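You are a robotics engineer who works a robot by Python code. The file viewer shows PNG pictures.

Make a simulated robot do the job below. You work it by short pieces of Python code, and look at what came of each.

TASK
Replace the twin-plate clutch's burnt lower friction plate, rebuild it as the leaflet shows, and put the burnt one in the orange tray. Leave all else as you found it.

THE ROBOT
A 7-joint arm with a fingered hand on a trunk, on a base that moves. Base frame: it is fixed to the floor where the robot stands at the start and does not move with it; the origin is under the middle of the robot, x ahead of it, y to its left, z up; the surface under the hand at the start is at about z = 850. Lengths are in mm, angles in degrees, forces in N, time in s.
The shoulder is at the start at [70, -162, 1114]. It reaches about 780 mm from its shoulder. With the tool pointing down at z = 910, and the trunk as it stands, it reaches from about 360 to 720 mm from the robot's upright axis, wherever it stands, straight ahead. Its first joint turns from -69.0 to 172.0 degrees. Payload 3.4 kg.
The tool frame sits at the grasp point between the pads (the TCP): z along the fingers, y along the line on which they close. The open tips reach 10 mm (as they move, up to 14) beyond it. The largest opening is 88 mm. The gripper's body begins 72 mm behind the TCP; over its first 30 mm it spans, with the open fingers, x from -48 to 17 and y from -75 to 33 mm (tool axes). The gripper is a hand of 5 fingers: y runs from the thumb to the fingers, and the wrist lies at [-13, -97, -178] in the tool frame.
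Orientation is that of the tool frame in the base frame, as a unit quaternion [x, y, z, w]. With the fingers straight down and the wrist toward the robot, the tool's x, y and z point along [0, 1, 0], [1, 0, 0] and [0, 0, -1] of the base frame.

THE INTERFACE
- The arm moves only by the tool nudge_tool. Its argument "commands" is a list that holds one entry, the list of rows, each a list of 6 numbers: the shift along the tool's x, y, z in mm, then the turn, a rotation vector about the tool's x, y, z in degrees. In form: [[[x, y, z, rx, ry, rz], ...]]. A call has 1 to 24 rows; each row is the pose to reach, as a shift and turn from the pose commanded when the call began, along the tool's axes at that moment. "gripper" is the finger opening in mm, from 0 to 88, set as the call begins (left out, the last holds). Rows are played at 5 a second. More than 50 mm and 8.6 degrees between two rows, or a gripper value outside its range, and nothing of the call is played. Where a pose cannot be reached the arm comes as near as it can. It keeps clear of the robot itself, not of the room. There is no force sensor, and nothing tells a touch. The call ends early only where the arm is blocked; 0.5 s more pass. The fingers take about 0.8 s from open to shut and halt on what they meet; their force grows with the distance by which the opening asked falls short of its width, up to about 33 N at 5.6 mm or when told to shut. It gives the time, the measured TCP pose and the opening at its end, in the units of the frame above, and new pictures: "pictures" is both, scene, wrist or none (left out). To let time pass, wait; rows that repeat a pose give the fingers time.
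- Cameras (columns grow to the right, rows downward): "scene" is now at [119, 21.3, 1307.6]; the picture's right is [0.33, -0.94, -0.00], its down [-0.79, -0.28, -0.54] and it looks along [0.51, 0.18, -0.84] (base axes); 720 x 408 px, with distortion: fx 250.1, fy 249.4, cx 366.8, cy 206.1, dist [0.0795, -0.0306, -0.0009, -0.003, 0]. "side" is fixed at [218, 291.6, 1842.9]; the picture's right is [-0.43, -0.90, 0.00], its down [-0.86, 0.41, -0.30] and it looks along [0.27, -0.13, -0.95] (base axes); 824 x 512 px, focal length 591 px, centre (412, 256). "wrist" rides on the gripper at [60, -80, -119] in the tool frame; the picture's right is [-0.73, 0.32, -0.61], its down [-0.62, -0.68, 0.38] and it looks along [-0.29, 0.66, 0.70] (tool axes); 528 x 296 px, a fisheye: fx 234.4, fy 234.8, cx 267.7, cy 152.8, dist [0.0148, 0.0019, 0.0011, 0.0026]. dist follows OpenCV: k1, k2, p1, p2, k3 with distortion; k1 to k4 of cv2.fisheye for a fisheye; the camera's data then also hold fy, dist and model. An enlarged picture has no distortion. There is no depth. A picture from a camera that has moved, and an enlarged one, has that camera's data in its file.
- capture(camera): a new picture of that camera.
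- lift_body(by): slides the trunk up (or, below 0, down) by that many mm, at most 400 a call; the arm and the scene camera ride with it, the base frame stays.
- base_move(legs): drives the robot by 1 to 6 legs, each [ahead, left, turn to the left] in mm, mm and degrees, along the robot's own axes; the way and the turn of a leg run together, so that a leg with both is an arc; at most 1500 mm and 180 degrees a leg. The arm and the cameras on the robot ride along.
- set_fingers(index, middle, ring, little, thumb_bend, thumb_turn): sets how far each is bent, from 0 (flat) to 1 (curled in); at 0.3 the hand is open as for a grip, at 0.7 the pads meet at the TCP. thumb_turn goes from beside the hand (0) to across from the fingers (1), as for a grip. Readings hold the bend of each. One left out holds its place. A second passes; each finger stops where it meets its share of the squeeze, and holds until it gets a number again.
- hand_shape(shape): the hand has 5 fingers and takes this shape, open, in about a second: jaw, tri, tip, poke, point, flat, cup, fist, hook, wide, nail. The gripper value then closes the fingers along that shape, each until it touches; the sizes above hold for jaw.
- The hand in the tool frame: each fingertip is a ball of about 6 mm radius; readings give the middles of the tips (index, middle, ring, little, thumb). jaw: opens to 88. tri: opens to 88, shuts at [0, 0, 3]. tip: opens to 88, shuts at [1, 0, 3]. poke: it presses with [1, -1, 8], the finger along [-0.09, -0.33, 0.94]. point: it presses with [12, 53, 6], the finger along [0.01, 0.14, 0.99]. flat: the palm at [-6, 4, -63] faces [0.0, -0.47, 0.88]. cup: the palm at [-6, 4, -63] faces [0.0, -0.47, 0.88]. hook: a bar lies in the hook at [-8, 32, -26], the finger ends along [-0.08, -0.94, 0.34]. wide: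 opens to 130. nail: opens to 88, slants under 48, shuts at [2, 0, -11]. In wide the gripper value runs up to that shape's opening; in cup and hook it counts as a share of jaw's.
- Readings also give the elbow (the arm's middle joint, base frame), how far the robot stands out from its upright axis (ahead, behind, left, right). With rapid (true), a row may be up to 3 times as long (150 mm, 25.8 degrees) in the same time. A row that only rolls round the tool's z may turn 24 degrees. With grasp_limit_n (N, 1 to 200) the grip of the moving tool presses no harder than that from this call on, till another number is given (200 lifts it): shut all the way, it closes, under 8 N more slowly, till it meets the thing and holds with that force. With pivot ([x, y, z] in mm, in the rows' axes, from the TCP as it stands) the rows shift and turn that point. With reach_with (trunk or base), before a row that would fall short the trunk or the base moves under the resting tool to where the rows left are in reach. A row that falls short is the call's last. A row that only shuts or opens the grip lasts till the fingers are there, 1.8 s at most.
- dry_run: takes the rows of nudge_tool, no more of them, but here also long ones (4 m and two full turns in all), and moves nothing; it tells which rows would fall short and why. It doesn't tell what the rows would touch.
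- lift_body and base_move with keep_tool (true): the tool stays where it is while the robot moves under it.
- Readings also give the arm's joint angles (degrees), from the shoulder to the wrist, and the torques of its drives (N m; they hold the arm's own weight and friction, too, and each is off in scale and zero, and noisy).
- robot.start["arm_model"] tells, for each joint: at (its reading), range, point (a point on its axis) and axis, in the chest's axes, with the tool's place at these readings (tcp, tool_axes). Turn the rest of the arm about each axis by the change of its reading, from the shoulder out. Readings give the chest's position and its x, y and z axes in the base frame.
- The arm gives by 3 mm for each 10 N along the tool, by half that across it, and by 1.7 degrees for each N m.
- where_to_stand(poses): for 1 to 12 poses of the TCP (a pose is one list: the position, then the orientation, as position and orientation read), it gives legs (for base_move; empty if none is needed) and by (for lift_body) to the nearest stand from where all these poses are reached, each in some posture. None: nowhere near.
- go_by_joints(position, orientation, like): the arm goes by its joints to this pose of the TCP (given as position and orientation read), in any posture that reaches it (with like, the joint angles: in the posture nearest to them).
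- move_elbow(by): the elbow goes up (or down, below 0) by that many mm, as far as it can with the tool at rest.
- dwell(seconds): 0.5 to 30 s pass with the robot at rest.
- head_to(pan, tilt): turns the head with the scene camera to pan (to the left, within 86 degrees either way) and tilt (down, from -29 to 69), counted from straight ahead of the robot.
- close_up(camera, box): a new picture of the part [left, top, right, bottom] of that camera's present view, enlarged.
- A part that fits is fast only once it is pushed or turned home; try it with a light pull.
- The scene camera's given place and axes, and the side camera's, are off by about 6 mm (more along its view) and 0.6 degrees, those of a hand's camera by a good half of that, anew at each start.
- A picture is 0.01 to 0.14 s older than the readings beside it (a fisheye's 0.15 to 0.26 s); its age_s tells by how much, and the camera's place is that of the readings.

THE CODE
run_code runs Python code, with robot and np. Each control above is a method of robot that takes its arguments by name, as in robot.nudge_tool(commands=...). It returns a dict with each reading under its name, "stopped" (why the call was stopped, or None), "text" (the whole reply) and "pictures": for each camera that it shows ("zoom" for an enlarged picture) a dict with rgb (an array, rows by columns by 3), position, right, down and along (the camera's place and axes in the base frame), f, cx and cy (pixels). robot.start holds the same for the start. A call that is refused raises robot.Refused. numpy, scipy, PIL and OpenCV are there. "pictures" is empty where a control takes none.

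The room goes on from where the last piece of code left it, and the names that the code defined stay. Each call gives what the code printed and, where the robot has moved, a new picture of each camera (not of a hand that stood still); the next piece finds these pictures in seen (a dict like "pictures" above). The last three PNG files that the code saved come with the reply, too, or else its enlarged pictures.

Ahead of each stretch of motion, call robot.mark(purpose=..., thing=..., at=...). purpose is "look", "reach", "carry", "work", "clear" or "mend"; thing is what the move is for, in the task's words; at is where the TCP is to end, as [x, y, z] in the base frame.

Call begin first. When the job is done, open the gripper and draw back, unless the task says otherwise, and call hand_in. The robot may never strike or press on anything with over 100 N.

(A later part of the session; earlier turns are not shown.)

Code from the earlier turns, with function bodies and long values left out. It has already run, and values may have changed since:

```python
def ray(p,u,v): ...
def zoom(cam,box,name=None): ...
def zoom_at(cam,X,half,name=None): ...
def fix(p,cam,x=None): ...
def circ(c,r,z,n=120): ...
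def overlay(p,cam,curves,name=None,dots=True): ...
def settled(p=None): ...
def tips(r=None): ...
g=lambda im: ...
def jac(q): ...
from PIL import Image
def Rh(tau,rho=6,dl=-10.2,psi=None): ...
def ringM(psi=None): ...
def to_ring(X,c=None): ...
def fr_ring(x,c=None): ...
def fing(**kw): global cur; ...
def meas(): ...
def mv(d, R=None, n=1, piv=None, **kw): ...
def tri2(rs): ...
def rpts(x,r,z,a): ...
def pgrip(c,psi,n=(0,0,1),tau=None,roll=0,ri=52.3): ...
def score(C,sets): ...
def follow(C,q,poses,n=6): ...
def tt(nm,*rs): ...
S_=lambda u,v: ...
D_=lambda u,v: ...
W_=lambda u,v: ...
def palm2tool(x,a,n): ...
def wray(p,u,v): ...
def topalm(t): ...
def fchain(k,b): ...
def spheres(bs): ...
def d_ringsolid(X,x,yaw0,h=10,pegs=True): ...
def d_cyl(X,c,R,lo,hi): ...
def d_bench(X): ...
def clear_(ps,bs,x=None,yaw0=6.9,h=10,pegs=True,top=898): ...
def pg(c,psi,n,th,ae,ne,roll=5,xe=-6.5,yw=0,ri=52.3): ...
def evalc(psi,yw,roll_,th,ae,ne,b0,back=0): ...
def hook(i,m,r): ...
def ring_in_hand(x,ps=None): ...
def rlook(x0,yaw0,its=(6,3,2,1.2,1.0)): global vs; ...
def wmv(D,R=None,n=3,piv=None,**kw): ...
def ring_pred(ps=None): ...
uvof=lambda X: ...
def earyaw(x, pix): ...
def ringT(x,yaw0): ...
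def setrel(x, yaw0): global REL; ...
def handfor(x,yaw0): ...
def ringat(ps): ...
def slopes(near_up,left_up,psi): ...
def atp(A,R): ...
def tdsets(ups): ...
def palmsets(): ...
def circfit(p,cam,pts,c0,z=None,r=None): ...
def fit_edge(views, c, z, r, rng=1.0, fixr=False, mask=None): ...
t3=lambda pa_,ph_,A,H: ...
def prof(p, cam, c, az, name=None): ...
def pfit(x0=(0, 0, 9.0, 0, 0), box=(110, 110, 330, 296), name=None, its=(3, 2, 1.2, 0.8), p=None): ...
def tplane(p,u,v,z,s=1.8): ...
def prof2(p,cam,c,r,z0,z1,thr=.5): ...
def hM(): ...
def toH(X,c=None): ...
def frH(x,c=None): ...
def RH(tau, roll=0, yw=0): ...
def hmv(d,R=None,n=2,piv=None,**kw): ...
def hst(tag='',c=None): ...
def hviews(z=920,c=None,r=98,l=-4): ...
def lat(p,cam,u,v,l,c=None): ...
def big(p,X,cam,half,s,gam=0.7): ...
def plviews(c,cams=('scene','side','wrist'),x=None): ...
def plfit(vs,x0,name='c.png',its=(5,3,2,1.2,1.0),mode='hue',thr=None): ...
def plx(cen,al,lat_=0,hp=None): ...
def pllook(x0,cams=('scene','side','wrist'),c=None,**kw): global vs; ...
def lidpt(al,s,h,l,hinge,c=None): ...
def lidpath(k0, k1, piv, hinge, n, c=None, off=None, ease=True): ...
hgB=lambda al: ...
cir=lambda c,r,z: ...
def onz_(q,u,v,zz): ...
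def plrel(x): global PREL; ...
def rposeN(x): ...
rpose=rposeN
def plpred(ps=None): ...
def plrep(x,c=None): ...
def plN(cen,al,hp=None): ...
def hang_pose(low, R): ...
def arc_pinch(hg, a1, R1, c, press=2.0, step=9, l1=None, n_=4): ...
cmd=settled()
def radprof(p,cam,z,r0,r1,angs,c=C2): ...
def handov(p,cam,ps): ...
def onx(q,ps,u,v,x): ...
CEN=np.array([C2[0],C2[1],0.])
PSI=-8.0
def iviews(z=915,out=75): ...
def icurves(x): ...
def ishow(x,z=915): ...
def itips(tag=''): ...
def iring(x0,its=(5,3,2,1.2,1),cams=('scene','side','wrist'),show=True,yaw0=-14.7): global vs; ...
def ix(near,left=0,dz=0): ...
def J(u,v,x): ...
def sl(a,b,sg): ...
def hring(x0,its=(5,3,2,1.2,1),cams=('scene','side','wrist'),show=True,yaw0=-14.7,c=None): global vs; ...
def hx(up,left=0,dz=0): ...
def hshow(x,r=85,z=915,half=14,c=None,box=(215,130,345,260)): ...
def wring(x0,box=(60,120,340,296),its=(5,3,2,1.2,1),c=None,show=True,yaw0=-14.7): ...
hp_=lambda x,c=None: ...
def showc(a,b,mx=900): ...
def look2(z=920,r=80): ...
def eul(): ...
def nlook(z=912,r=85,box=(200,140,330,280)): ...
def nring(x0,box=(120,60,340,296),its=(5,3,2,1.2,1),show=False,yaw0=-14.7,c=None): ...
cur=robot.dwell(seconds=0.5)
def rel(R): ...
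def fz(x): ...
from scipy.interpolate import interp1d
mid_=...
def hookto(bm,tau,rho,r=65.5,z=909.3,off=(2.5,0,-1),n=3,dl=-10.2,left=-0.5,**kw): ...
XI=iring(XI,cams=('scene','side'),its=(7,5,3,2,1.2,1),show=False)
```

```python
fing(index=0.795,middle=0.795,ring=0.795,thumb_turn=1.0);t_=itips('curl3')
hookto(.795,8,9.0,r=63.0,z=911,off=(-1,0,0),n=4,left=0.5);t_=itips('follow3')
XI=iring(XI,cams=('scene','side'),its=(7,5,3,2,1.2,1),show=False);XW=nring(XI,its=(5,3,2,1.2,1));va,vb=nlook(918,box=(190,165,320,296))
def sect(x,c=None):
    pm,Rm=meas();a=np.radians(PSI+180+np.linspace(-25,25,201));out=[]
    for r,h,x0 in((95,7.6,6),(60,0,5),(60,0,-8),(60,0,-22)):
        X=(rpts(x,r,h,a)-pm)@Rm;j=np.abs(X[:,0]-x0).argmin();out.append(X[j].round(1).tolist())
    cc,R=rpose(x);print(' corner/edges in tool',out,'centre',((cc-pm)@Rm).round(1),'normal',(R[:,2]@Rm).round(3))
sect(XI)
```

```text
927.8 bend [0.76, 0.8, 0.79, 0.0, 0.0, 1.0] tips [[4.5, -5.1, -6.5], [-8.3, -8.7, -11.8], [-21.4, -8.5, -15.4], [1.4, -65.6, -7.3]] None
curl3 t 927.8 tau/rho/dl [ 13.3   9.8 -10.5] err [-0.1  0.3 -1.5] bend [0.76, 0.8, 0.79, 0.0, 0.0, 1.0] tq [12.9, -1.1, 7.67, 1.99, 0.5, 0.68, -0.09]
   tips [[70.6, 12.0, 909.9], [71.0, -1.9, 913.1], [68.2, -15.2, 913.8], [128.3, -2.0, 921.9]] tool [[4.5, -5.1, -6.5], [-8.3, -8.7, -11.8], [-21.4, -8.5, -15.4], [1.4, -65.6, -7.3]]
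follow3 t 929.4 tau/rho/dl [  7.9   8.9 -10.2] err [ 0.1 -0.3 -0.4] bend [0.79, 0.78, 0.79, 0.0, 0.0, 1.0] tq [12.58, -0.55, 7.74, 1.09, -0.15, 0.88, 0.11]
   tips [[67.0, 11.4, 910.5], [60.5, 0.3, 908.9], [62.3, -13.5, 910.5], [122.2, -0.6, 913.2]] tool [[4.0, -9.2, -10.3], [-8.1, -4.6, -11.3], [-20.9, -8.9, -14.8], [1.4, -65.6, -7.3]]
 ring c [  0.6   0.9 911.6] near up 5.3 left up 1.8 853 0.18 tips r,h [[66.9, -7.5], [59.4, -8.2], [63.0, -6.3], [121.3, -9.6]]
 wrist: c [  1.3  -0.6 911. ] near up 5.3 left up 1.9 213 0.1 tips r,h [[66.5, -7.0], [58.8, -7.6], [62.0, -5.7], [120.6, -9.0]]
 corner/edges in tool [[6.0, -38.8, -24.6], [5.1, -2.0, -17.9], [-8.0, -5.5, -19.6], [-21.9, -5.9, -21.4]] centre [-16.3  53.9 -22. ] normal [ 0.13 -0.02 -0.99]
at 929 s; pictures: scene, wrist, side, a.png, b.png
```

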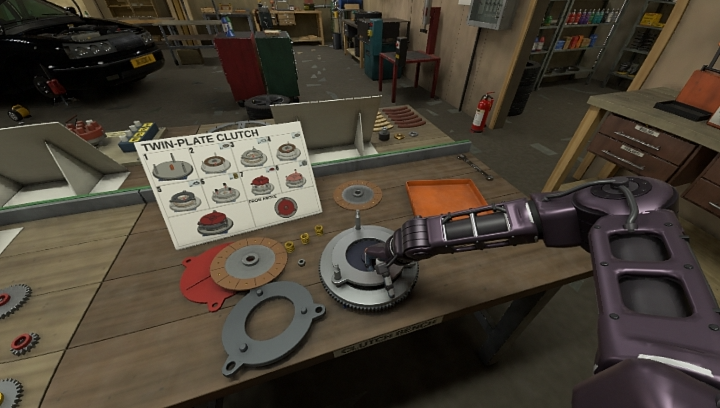

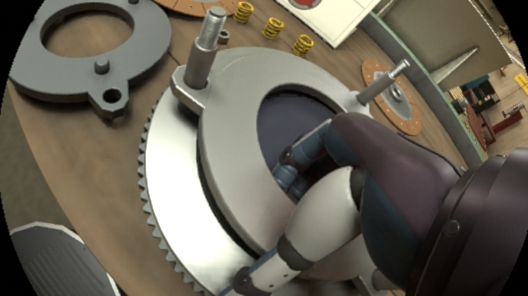

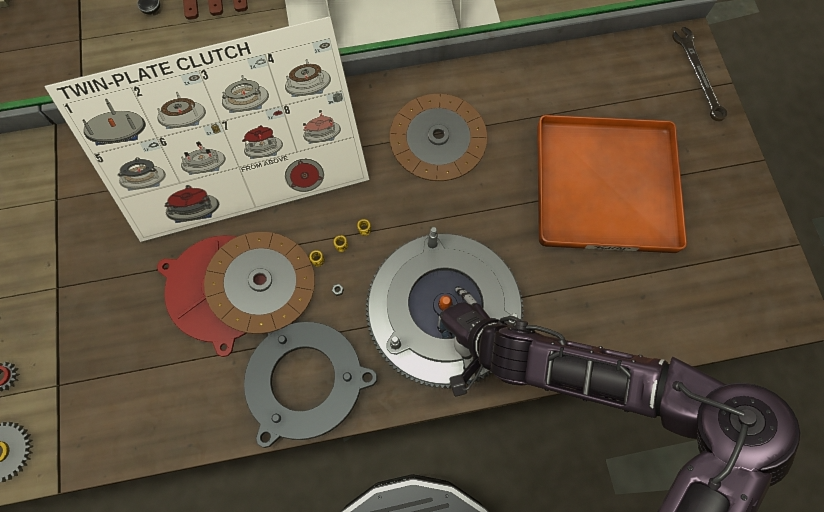

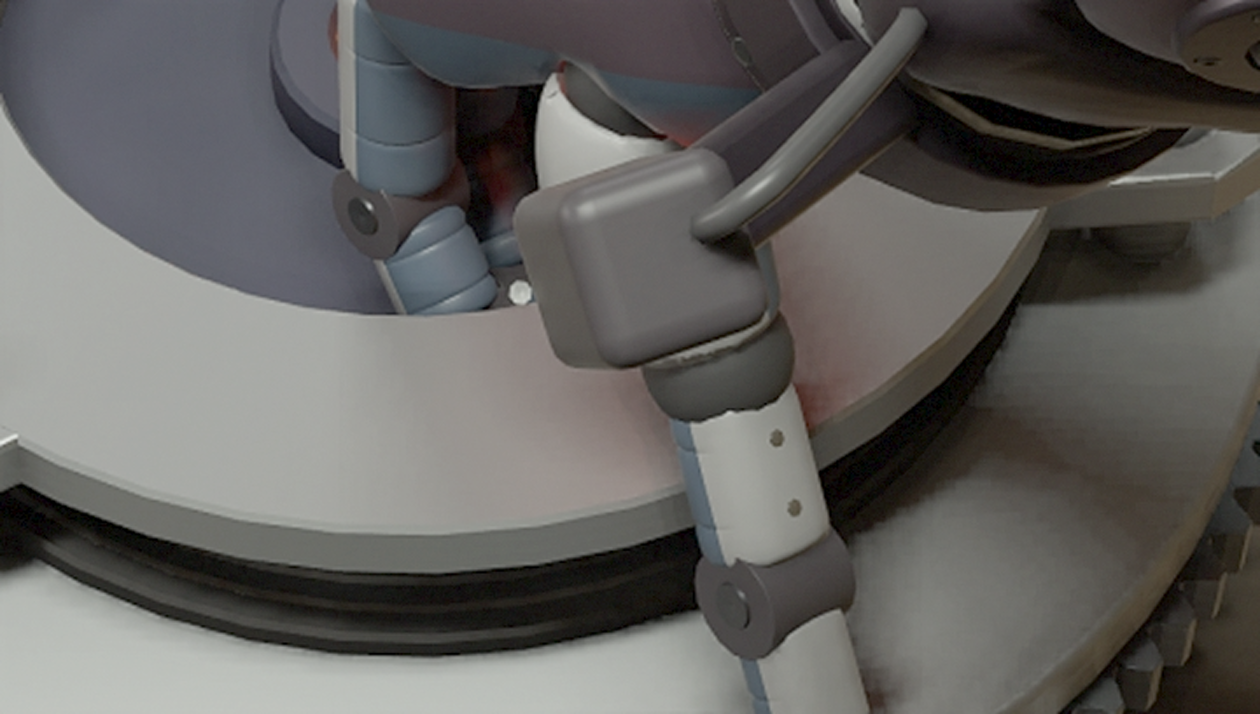

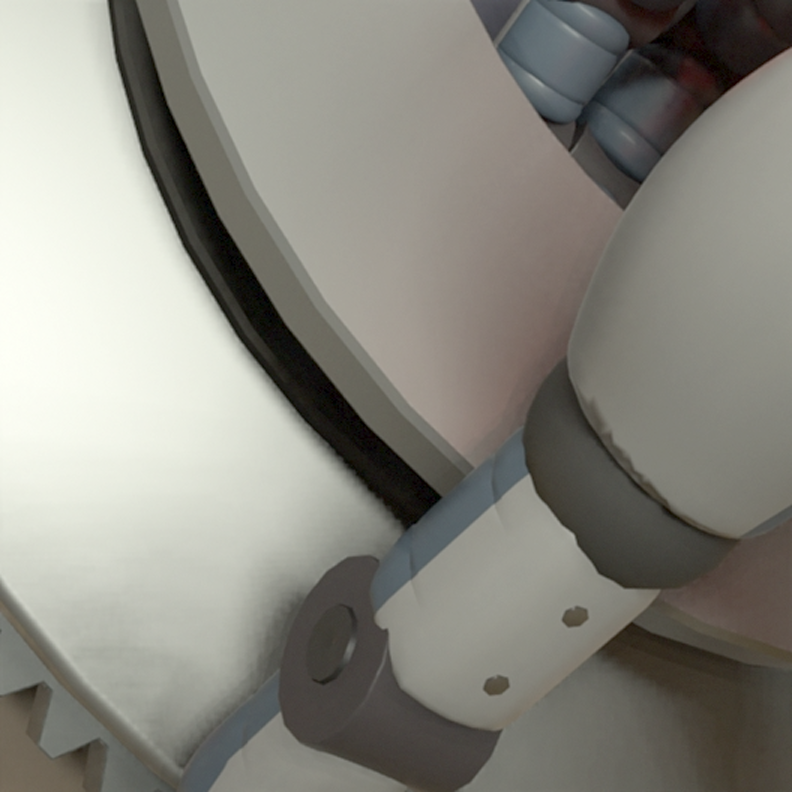

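```python
qa=fix(va,'scene');qb=fix(vb,'wrist');pm,Rm=meas();ps_=settled(vb)
for nm,(ua,wa_),(ub,wb_) in(('ip hub',(733,607),(333,643)),('mcp',(720,355),(632,478))):
    X,e=tri2([ray(qa,ua/1.75,wa_/1.75),ray(qb,ub/1.5,wb_/1.5)]);print(nm,to_ring(X).round(1),((X-pm)@Rm).round(1),e,[onx(qb,ps_,ub/1.5,wb_/1.5,x) for x in(3,6,9)])
print(qa['f']/np.linalg.norm(X-qa['position'])*1.75)
print(cur['text'])
```

```text
ip hub [112.9   7.2 932. ] [ 10.8 -57.1 -25.8] [np.float64(0.49), np.float64(0.49)] [(array([  3. , -54.8, -13.7]), np.float64(6.29)), (array([  6. , -55.9, -18.9]), np.float64(6.61)), (array([  9. , -57. , -24.1]), np.float64(6.97))]
mcp [ 96.5   2.5 958.6] [  8.4 -44.8 -54.8] [np.float64(0.32), np.float64(0.32)] [(array([  3. , -42. , -48.3]), np.float64(7.79)), (array([  6. , -43.7, -51.8]), np.float64(8.19)), (array([  9. , -45.4, -55.3]), np.float64(8.63))]
7.9801634215079655
time: 929.4
position: [337.3, 168.3, 898.7]
orientation: [0.693, 0.713, 0.023, -0.101]
finger_gap: 41.9
shape: fingers
bend: [0.79, 0.78, 0.79, 0.0, 0.0, 1.0]
fingertips: [[4.0, -9.2, -10.3], [-8.1, -4.6, -11.3], [-20.9, -8.9, -14.8], [-45.3, 64.6, -31.4], [1.4, -65.6, -7.3]]
joint angles: [92.3, 55.3, -120.9, 111.8, 54.7, -36.3, 63.8]
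joint torques: [12.58, -0.55, 7.74, 1.09, -0.15, 0.88, 0.11]
elbow: [78.0, -15.7, 1207.9]
joints allow a turn about the tool's z of: [130.0, -10.0]
trunk travel left (down, up): [-699.0, 241.0]
robot x, y, heading: [-89.9, 434.1, -13.5]
stands out: [559.0, 261.0, 261.0, 478.0]
chest position: [-85.5, 430.9, 1212.2]
chest axes: [[0.9728, -0.2315, -0.0018], [0.2315, 0.9728, 0.0023], [0.0012, -0.0027, 1.0]]
head pan, tilt: [-18.0, 40.0]
at 929 s; pictures: none, as the robot has not moved
```

```python
mv([1.5,0,-1.5],n=1,grasp_limit_n=200)
fing(index=0.875,middle=0.885,ring=0.87,thumb_turn=1.0);t_=itips('curl4')
XI=iring(XI,cams=('scene','side'),its=(7,5,3,2,1.2,1),show=False);XW=nring(XI,its=(5,3,2,1.2,1));va,vb=nlook(918,box=(190,165,320,296));sect(XI)
```

```text
931.6 bend [0.83, 0.83, 0.82, 0.0, 0.0, 1.0] tips [[3.0, -12.6, -17.4], [-7.5, -11.0, -17.3], [-20.9, -12.7, -20.2], [0.7, -67.3, -6.2]] None
curl4 t 931.6 tau/rho/dl [  8.    9.1 -10.4] err [-1.   0.7 -2.3] bend [0.83, 0.83, 0.82, 0.0, 0.0, 1.0] tq [13.15, -0.42, 8.16, 1.55, -0.04, 0.67, 0.05]
   tips [[69.6, 9.6, 914.3], [66.4, -0.3, 912.1], [65.6, -14.1, 912.7], [124.3, -0.6, 908.9]] tool [[3.0, -12.6, -17.4], [-7.5, -11.0, -17.3], [-20.9, -12.7, -20.2], [0.7, -67.3, -6.2]]
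 ring c [  0.6   0.9 912.7] near up 6.0 left up 0.9 852 0.19 tips r,h [[69.3, -5.7], [65.4, -7.4], [66.4, -6.5], [122.7, -16.6]]
 wrist: c [  1.7  -0.6 912.7] near up 6.4 left up 1.0 204 0.1 tips r,h [[68.9, -5.5], [64.7, -7.2], [65.4, -6.3], [121.9, -16.8]]
 corner/edges in tool [[5.9, -39.0, -30.2], [5.1, -2.3, -23.0], [-7.9, -5.8, -24.9], [-22.1, -6.2, -27.0]] centre [-16.5  53.5 -26.7] normal [ 0.15 -0.01 -0.99]
at 932 s; pictures: scene, wrist, side, a.png, b.png
```

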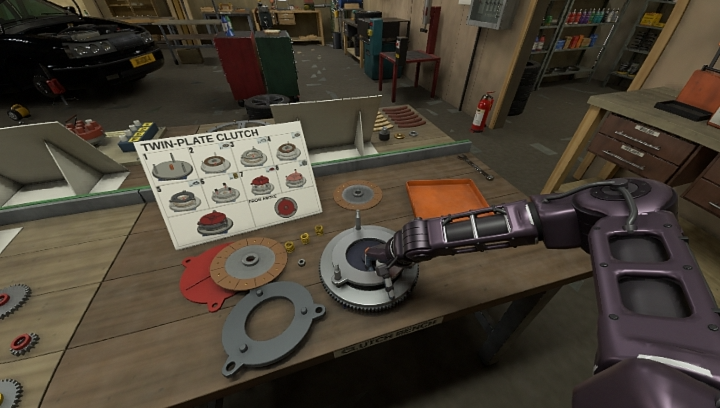

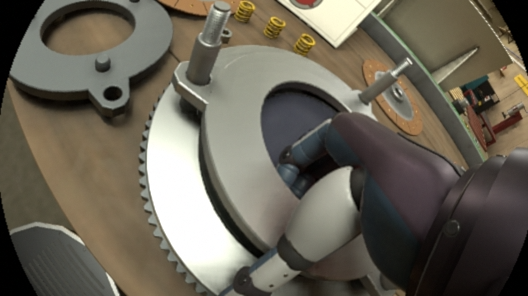

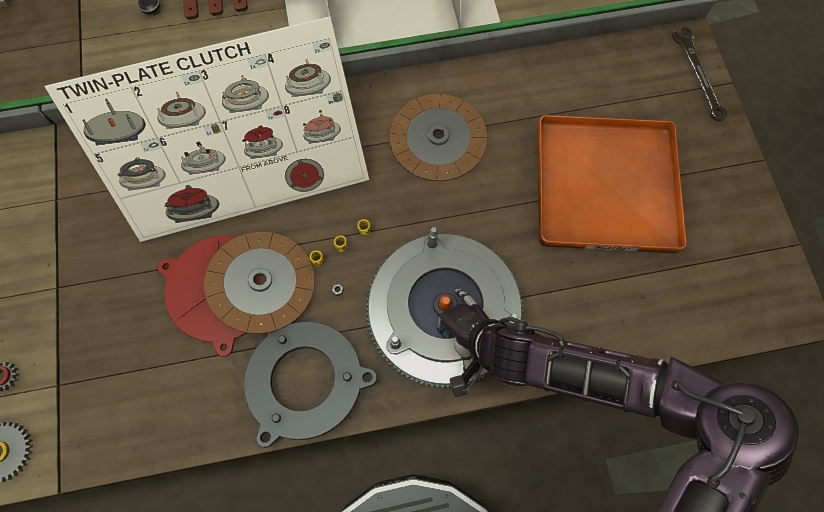

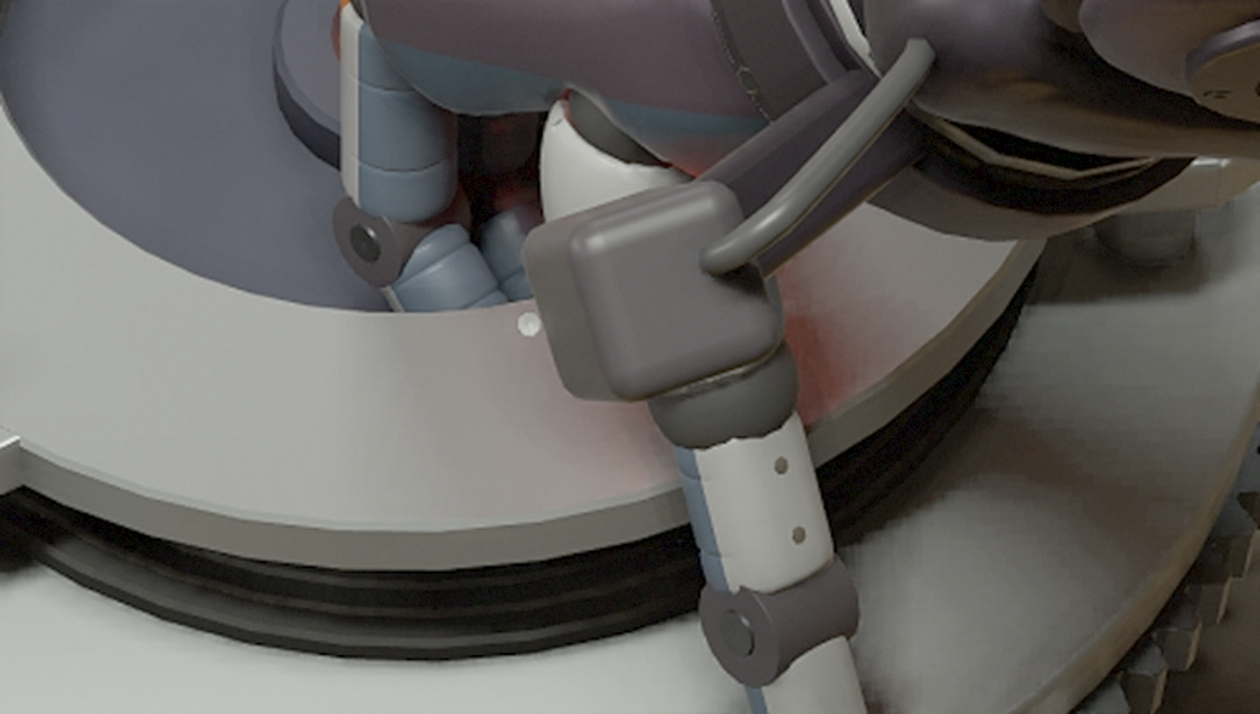

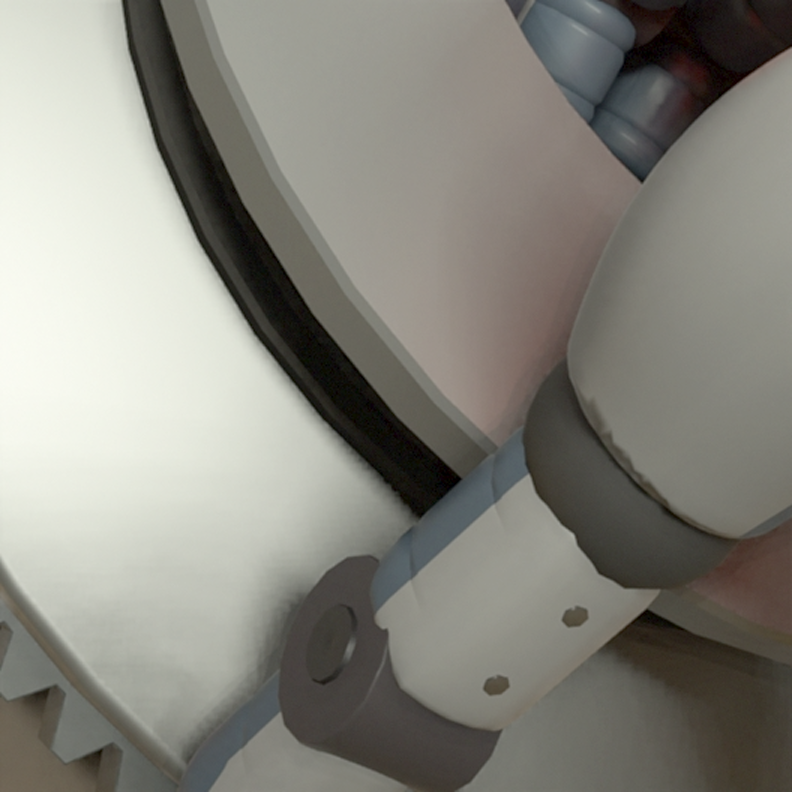

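```python
mv([-2,0,-0.5],Rh(6,9.0),n=2,piv=[-8,-11,-22])
fing(index=1.0,middle=1.0,ring=1.0,thumb_turn=1.0);t_=itips('curl5')
XI=iring(XI,cams=('scene','side'),its=(7,5,3,2,1.2,1),show=False);XW=nring(XI,its=(5,3,2,1.2,1));va,vb=nlook(918,box=(190,165,320,296));sect(XI)
```

```text
933.6 bend [0.85, 0.85, 0.84, 0.0, 0.0, 1.0] tips [[3.5, -13.2, -20.7], [-7.9, -12.5, -22.1], [-19.9, -14.0, -23.7], [9.6, -67.6, -8.5]] None
curl5 t 933.6 tau/rho/dl [  6.    9.2 -10.6] err [ 0.9  1.2 -4.5] bend [0.85, 0.85, 0.84, 0.0, 0.0, 1.0] tq [18.27, 0.31, 12.75, 0.63, -0.81, 1.47, 0.21]
   tips [[69.8, 9.9, 914.8], [67.1, -1.3, 914.1], [66.4, -13.4, 913.6], [125.4, 7.9, 907.8]] tool [[3.5, -13.2, -20.7], [-7.9, -12.5, -22.1], [-19.9, -14.0, -23.7], [9.6, -67.6, -8.5]]
 ring c [  0.6   0.9 913. ] near up 6.1 left up 0.9 861 0.2 tips r,h [[69.5, -5.7], [66.2, -5.9], [67.0, -6.1], [123.7, -18.5]]
 wrist: c [  0.5  -0.  912.1] near up 6.3 left up 1.2 205 0.09 tips r,h [[68.8, -5.0], [65.2, -5.2], [65.8, -5.3], [122.8, -18.0]]
 corner/edges in tool [[5.8, -39.1, -34.6], [4.9, -2.7, -26.0], [-8.1, -6.2, -27.9], [-22.0, -6.6, -29.9]] centre [-17.   53.1 -27.5] normal [ 0.14  0.03 -0.99]
at 934 s; pictures: scene, wrist, side, a.png, b.png
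```

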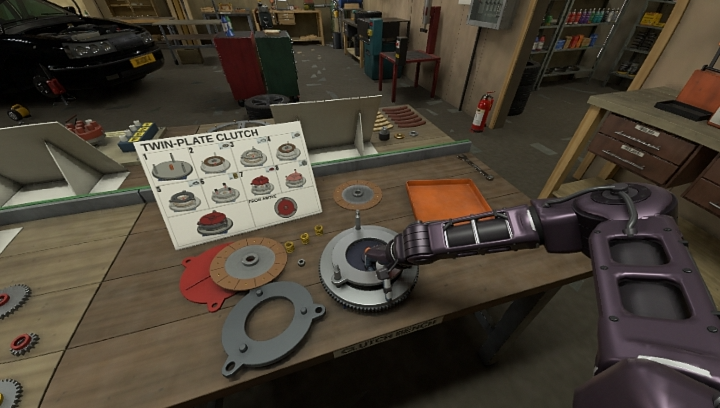

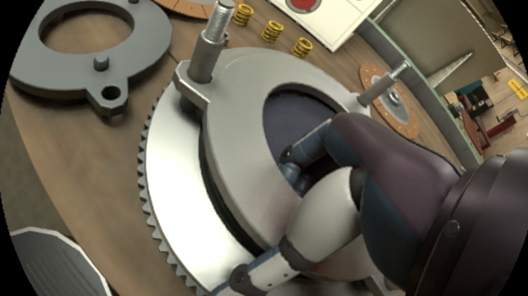

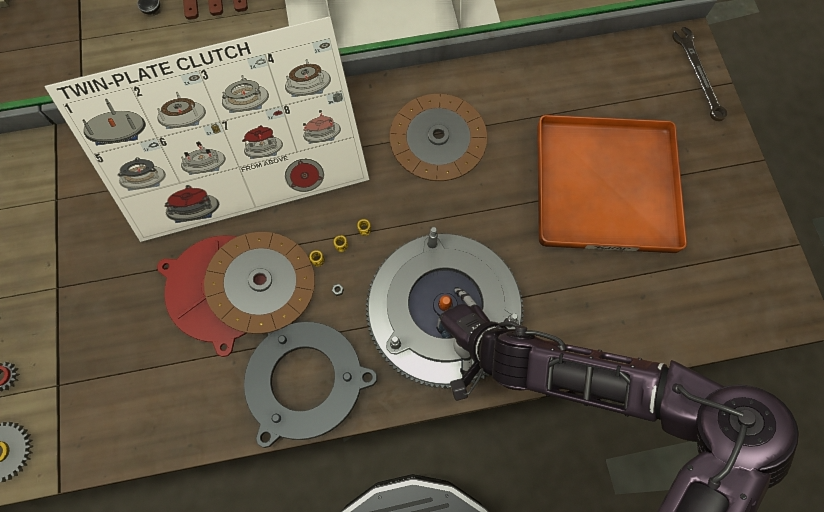

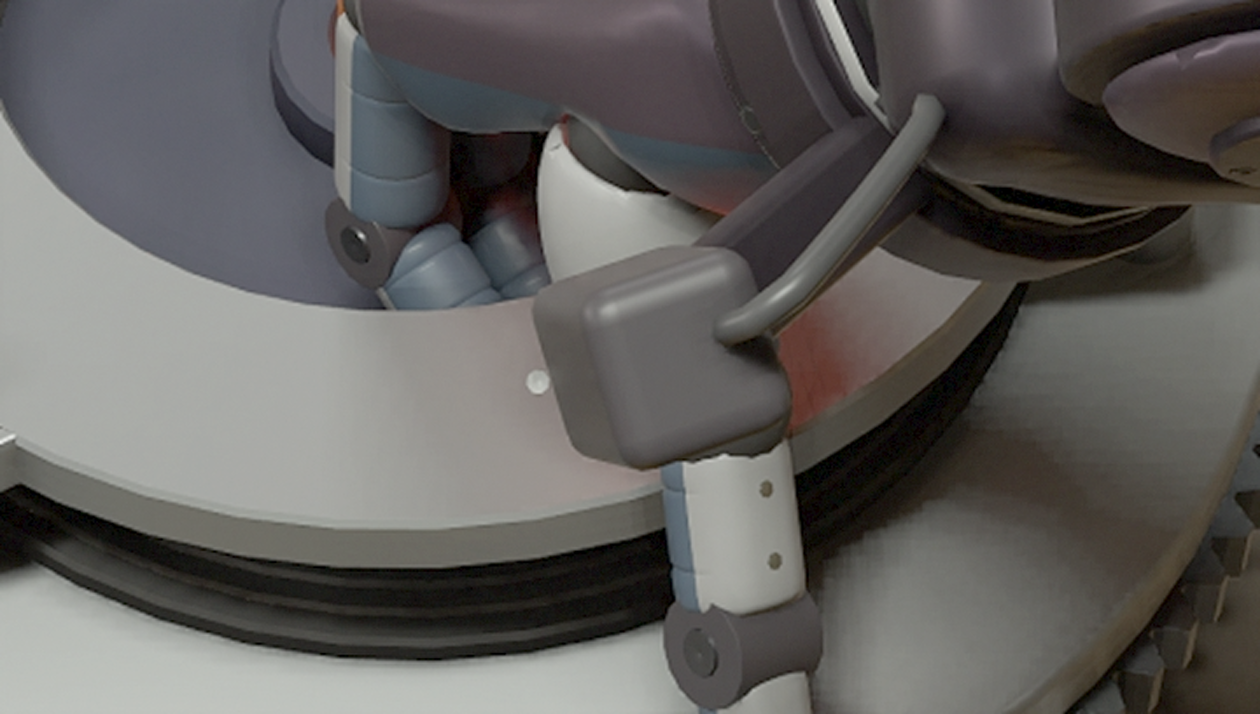

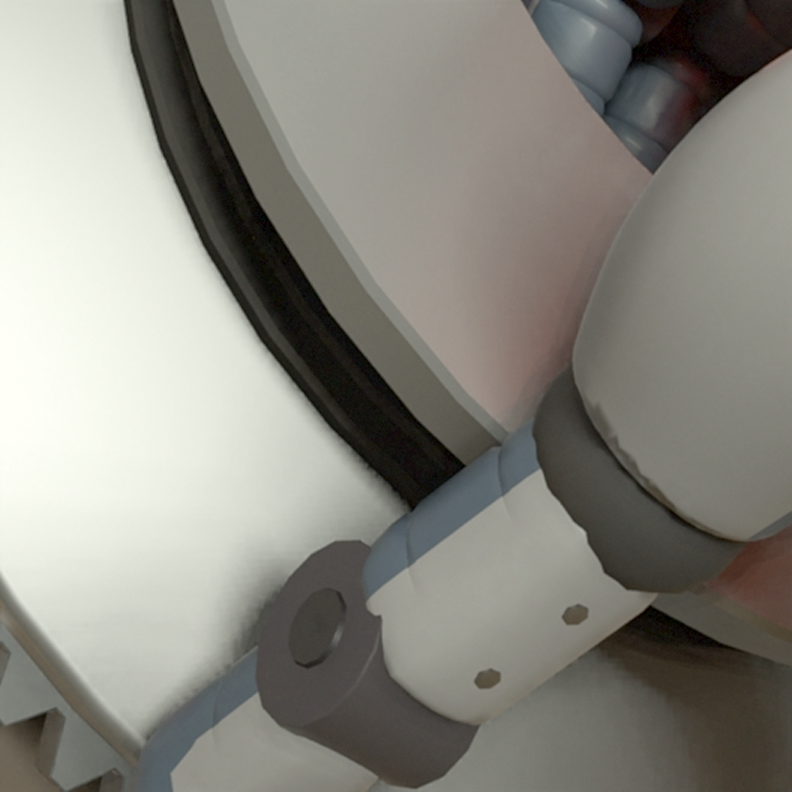

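```python
robot.mark(purpose='carry',thing='intermediate ring: level it and lift it off the studs',at=[float(x) for x in cmd[0]+[0,0,75]])
CP=np.array([3,-39,-34.])
mv([0,0,-3],Rh(-0.5,8.0),n=4,piv=CP);t_=itips('lever1')
XI=iring(XI,cams=('scene','side'),its=(7,5,3,2,1.2,1),show=False);XW=nring(XI,its=(5,3,2,1.2,1));va,vb=nlook(918,box=(190,165,320,296));sect(XI)
```

```text
lever1 t 934.9 tau/rho/dl [ -0.8   8.3 -10.2] err [ 1.3  1.  -4.9] bend [0.85, 0.85, 0.84, 0.0, 0.0, 1.0] tq [19.98, 0.74, 14.78, 0.12, -1.73, 1.08, 0.15]
   tips [[68.1, 10.1, 915.6], [66.0, -1.7, 913.8], [67.7, -15.2, 913.4], [122.4, 8.4, 901.0]] tool [[4.2, -12.4, -22.2], [-7.9, -12.5, -22.1], [-20.8, -16.5, -23.7], [10.2, -66.7, -8.7]]
 ring c [  0.6   0.8 912.9] near up 6.0 left up 1.0 831 0.21 tips r,h [[68.0, -4.4], [65.2, -5.8], [68.7, -6.1], [120.1, -24.6]]
 wrist: c [  1.    0.1 912.6] near up 6.0 left up 0.8 205 0.08 tips r,h [[67.5, -3.6], [64.5, -5.0], [67.7, -5.4], [119.5, -23.9]]
 corner/edges in tool [[6.1, -38.4, -37.8], [5.0, -3.2, -25.3], [-8.1, -6.6, -27.2], [-22.1, -6.9, -28.7]] centre [-17.2  52.2 -19.9] normal [ 0.1   0.14 -0.98]
at 935 s; pictures: scene, wrist, side, a.png, b.png
```

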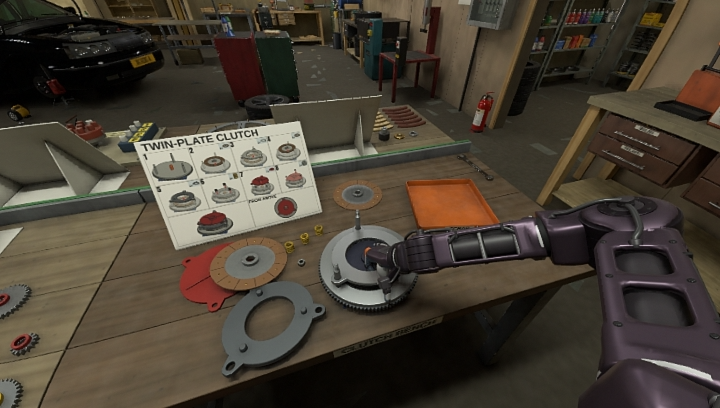

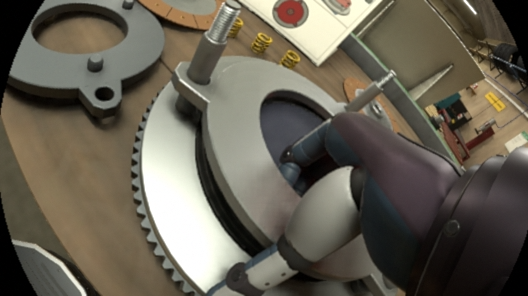

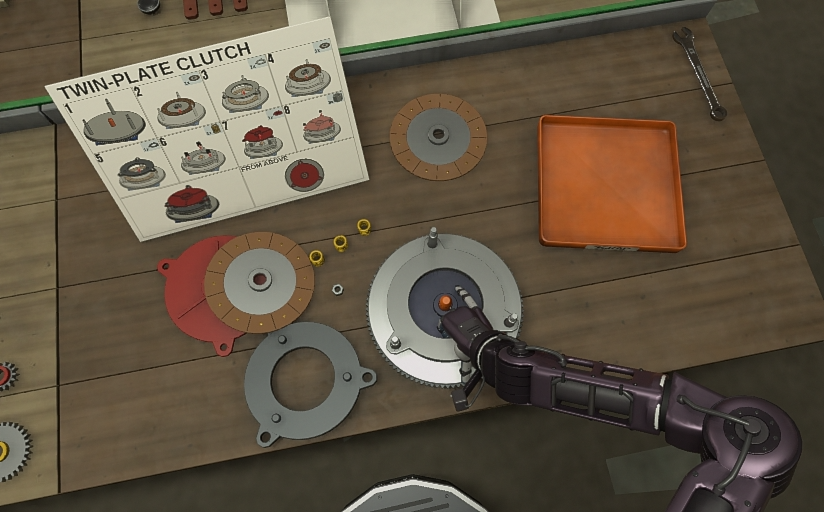

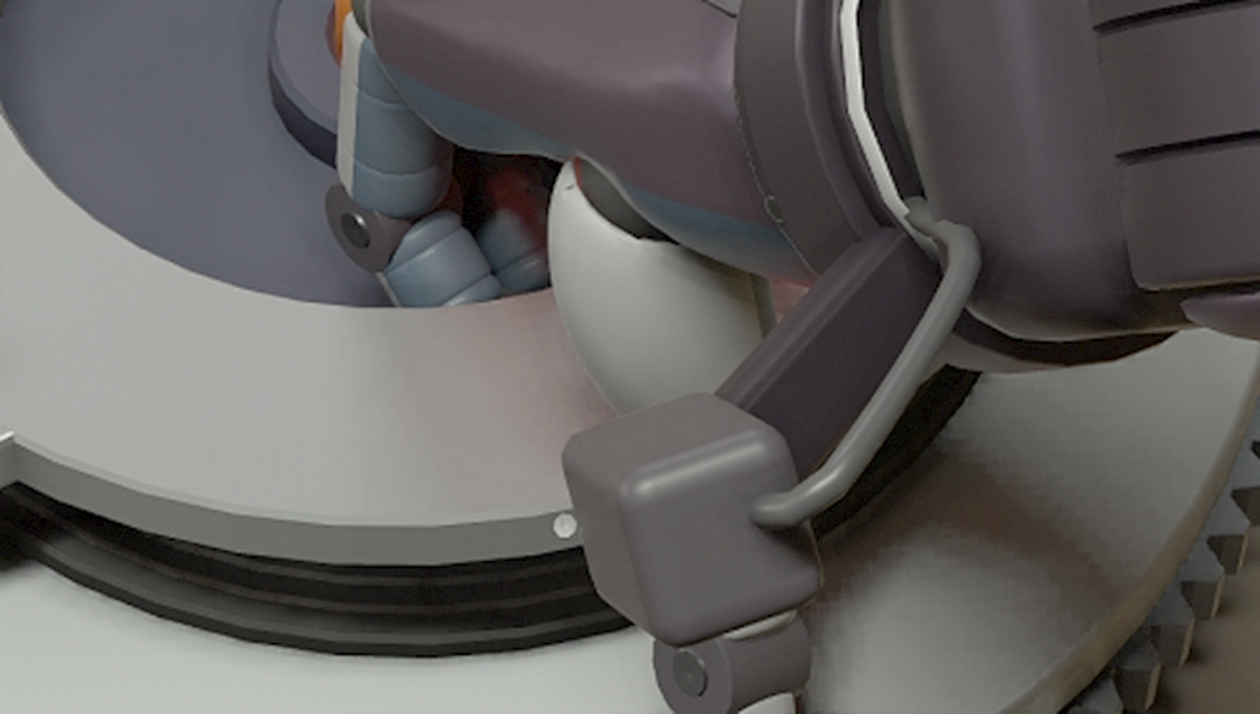

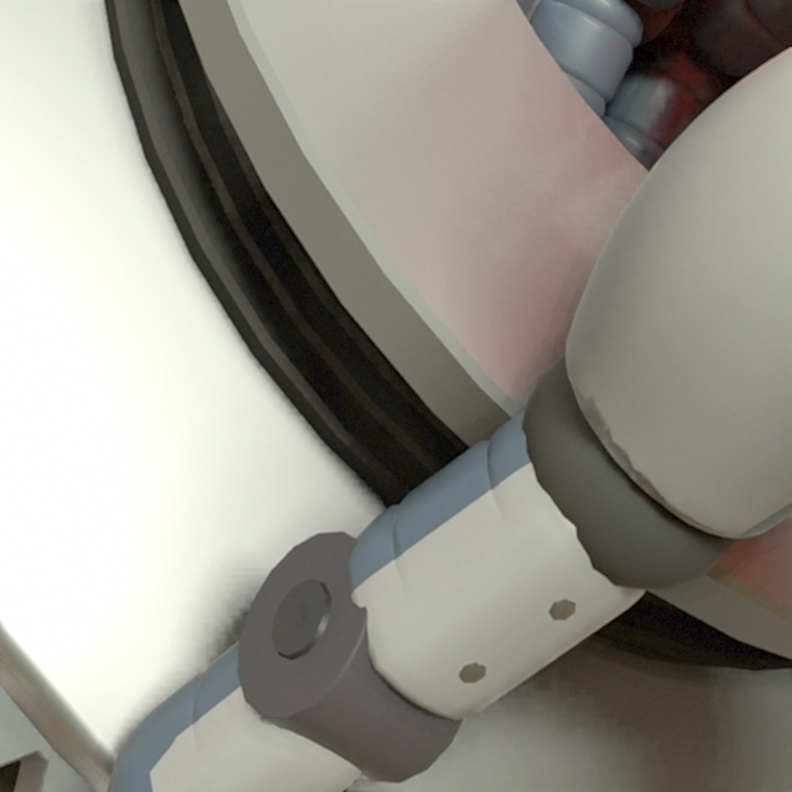

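```python
CP=np.array([-3,-25,-30.])
mv([0,0,-2],Rh(-8.5,8.0),n=4,piv=CP);t_=itips('lever2')
XI=iring(XI,cams=('scene','side'),its=(7,5,3,2,1.2,1),show=False);XW=nring(XI,its=(5,3,2,1.2,1));va,vb=nlook(918,box=(160,165,320,296));sect(XI)
```

```text
lever2 t 936.4 tau/rho/dl [ -5.7   8.7 -10.9] err [ 3.8 -0.  -4. ] bend [0.84, 0.84, 0.84, 0.0, 0.0, 0.94] tq [19.08, -0.96, 13.87, 0.25, -2.7, 1.1, 0.06]
   tips [[68.5, 9.2, 914.6], [66.2, -3.3, 913.2], [66.3, -15.7, 913.4], [122.7, 10.1, 896.4]] tool [[4.3, -12.4, -19.9], [-8.5, -12.7, -20.2], [-20.5, -15.1, -22.2], [13.8, -67.3, -7.1]]
 ring c [  0.7   0.8 913.5] near up 6.1 left up 0.8 808 0.16 tips r,h [[68.0, -6.2], [65.2, -7.2], [67.3, -6.9], [119.7, -30.2]]
 wrist: c [ -1.3  -1.4 909.4] near up 5.3 left up 2.3 278 0.18 tips r,h [[70.8, -0.5], [67.8, -1.2], [69.4, -0.6], [122.7, -23.8]]
 corner/edges in tool [[6.2, -36.5, -39.6], [5.1, -2.6, -24.0], [-7.9, -5.9, -26.0], [-22.0, -6.3, -27.4]] centre [-17.8  51.9 -13.4] normal [ 0.09  0.23 -0.97]
at 936 s; pictures: scene, wrist, side, a.png, b.png
```

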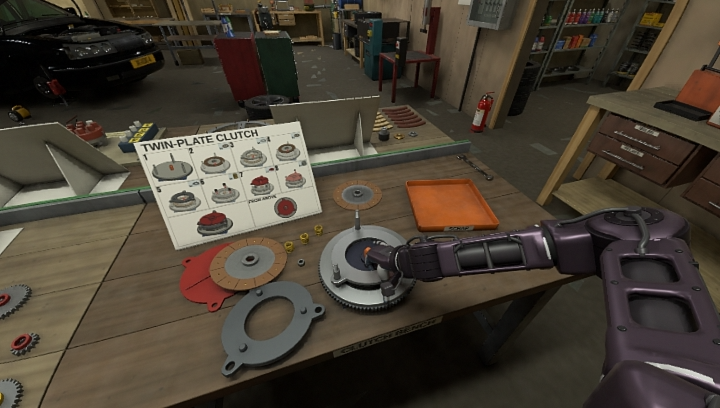

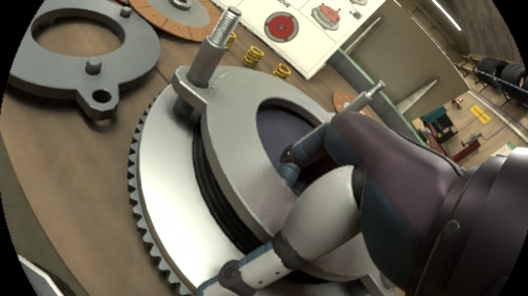

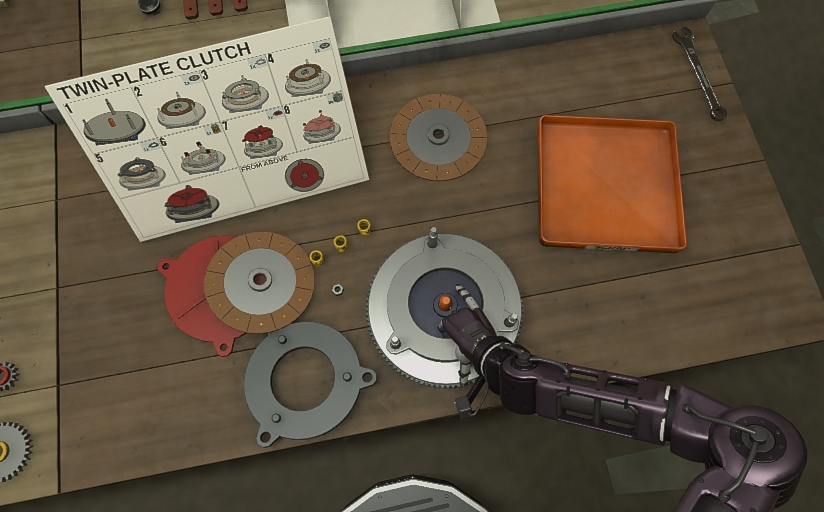

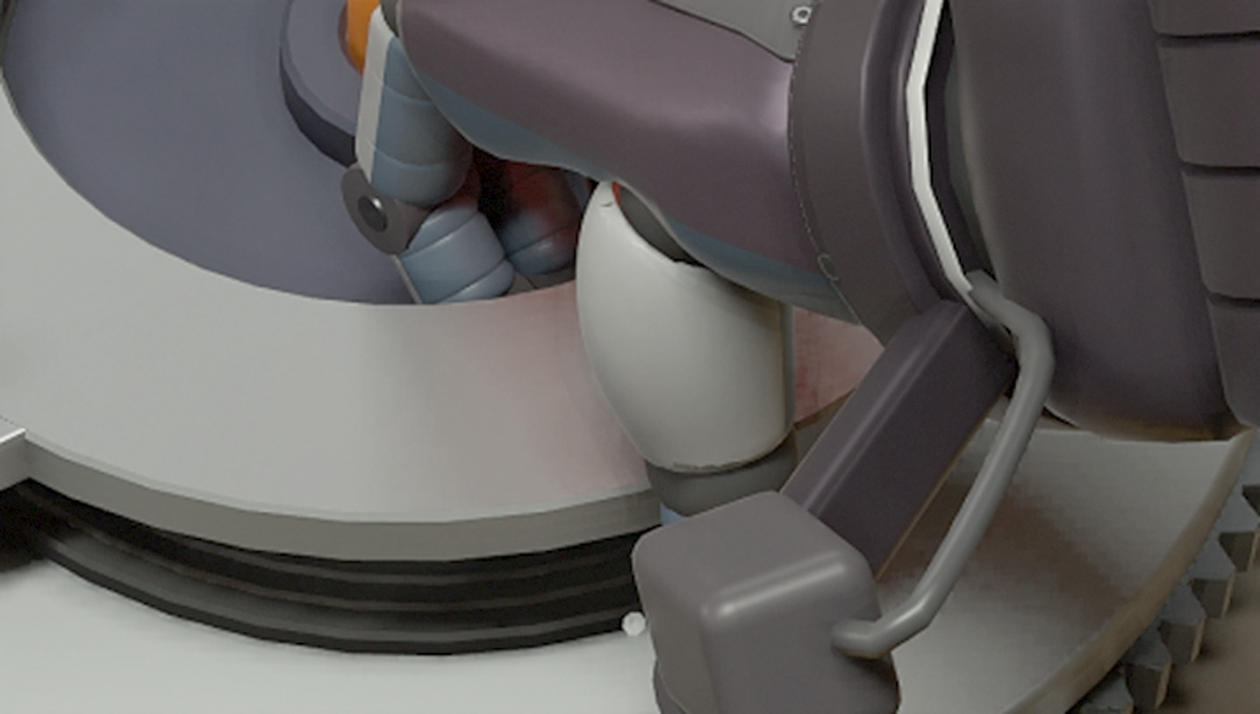

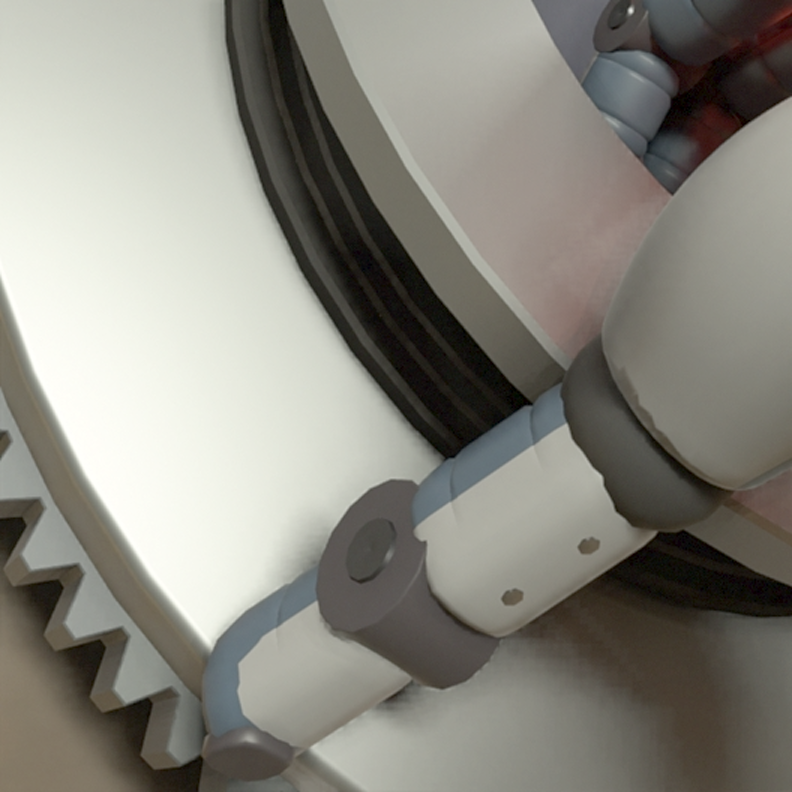

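```python
def wr(q,d,pf=40,pm_=2.0):
    J=jac(np.array(q,float));W=np.array([1/.8,1/.8,1/.6,1/.4,1/.15,1/.15,1/.06])
    A=np.vstack([J*W[:,None],np.diag([1/pf]*3+[1/pm_]*3)]);b=np.r_[np.array(d)*W,np.zeros(6)]
    w=np.linalg.lstsq(A,b,rcond=None)[0];cov=np.linalg.inv(A.T@A);return w,np.sqrt(np.diag(cov))
TB0=np.array([8.5,0.05,5.43,0.7,-0.25,0.22,0.0])
w,s=wr(cur['joint angles'],np.array(cur['joint torques'])-TB0);print(w.round(2),s.round(2))
Rm=meas()[1];print('ring frame F',((Rm@w[:3])@ringM()).round(1),'M',((Rm@w[3:])@ringM()).round(2))
print(cur['joint angles'])
p=zoom_at('side',tips()[4],22);Image.fromarray(g(p['rgb'])).resize((1236,768),Image.BICUBIC).save('a.png')
p=zoom_at('scene',tips()[4],22);Image.fromarray(g(p['rgb'])).resize((1260,714),Image.BICUBIC).save('b.png')
w_=zoom('wrist',[170,230,260,296]);im=overlay(dict(w_,rgb=g(w_['rgb'])),'wrist',[circ(CEN,r,898,720) for r in(120,125,130)]);Image.fromarray(im).resize((1056,int(1056*im.shape[0]/im.shape[1])),Image.BICUBIC).save('c.png')
```

```text
[  2.52   9.84 -14.5   -1.05  -0.59   0.16] [1.73 2.41 2.37 0.53 0.36 0.22]
ring frame F [-7.7  2.1 15.8] M [ 0.35 -1.1  -0.36]
[80.8, 60.3, -112.2, 117.3, 25.2, -36.9, 78.1]
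at 936 s; pictures: a.png, b.png, c.png
```

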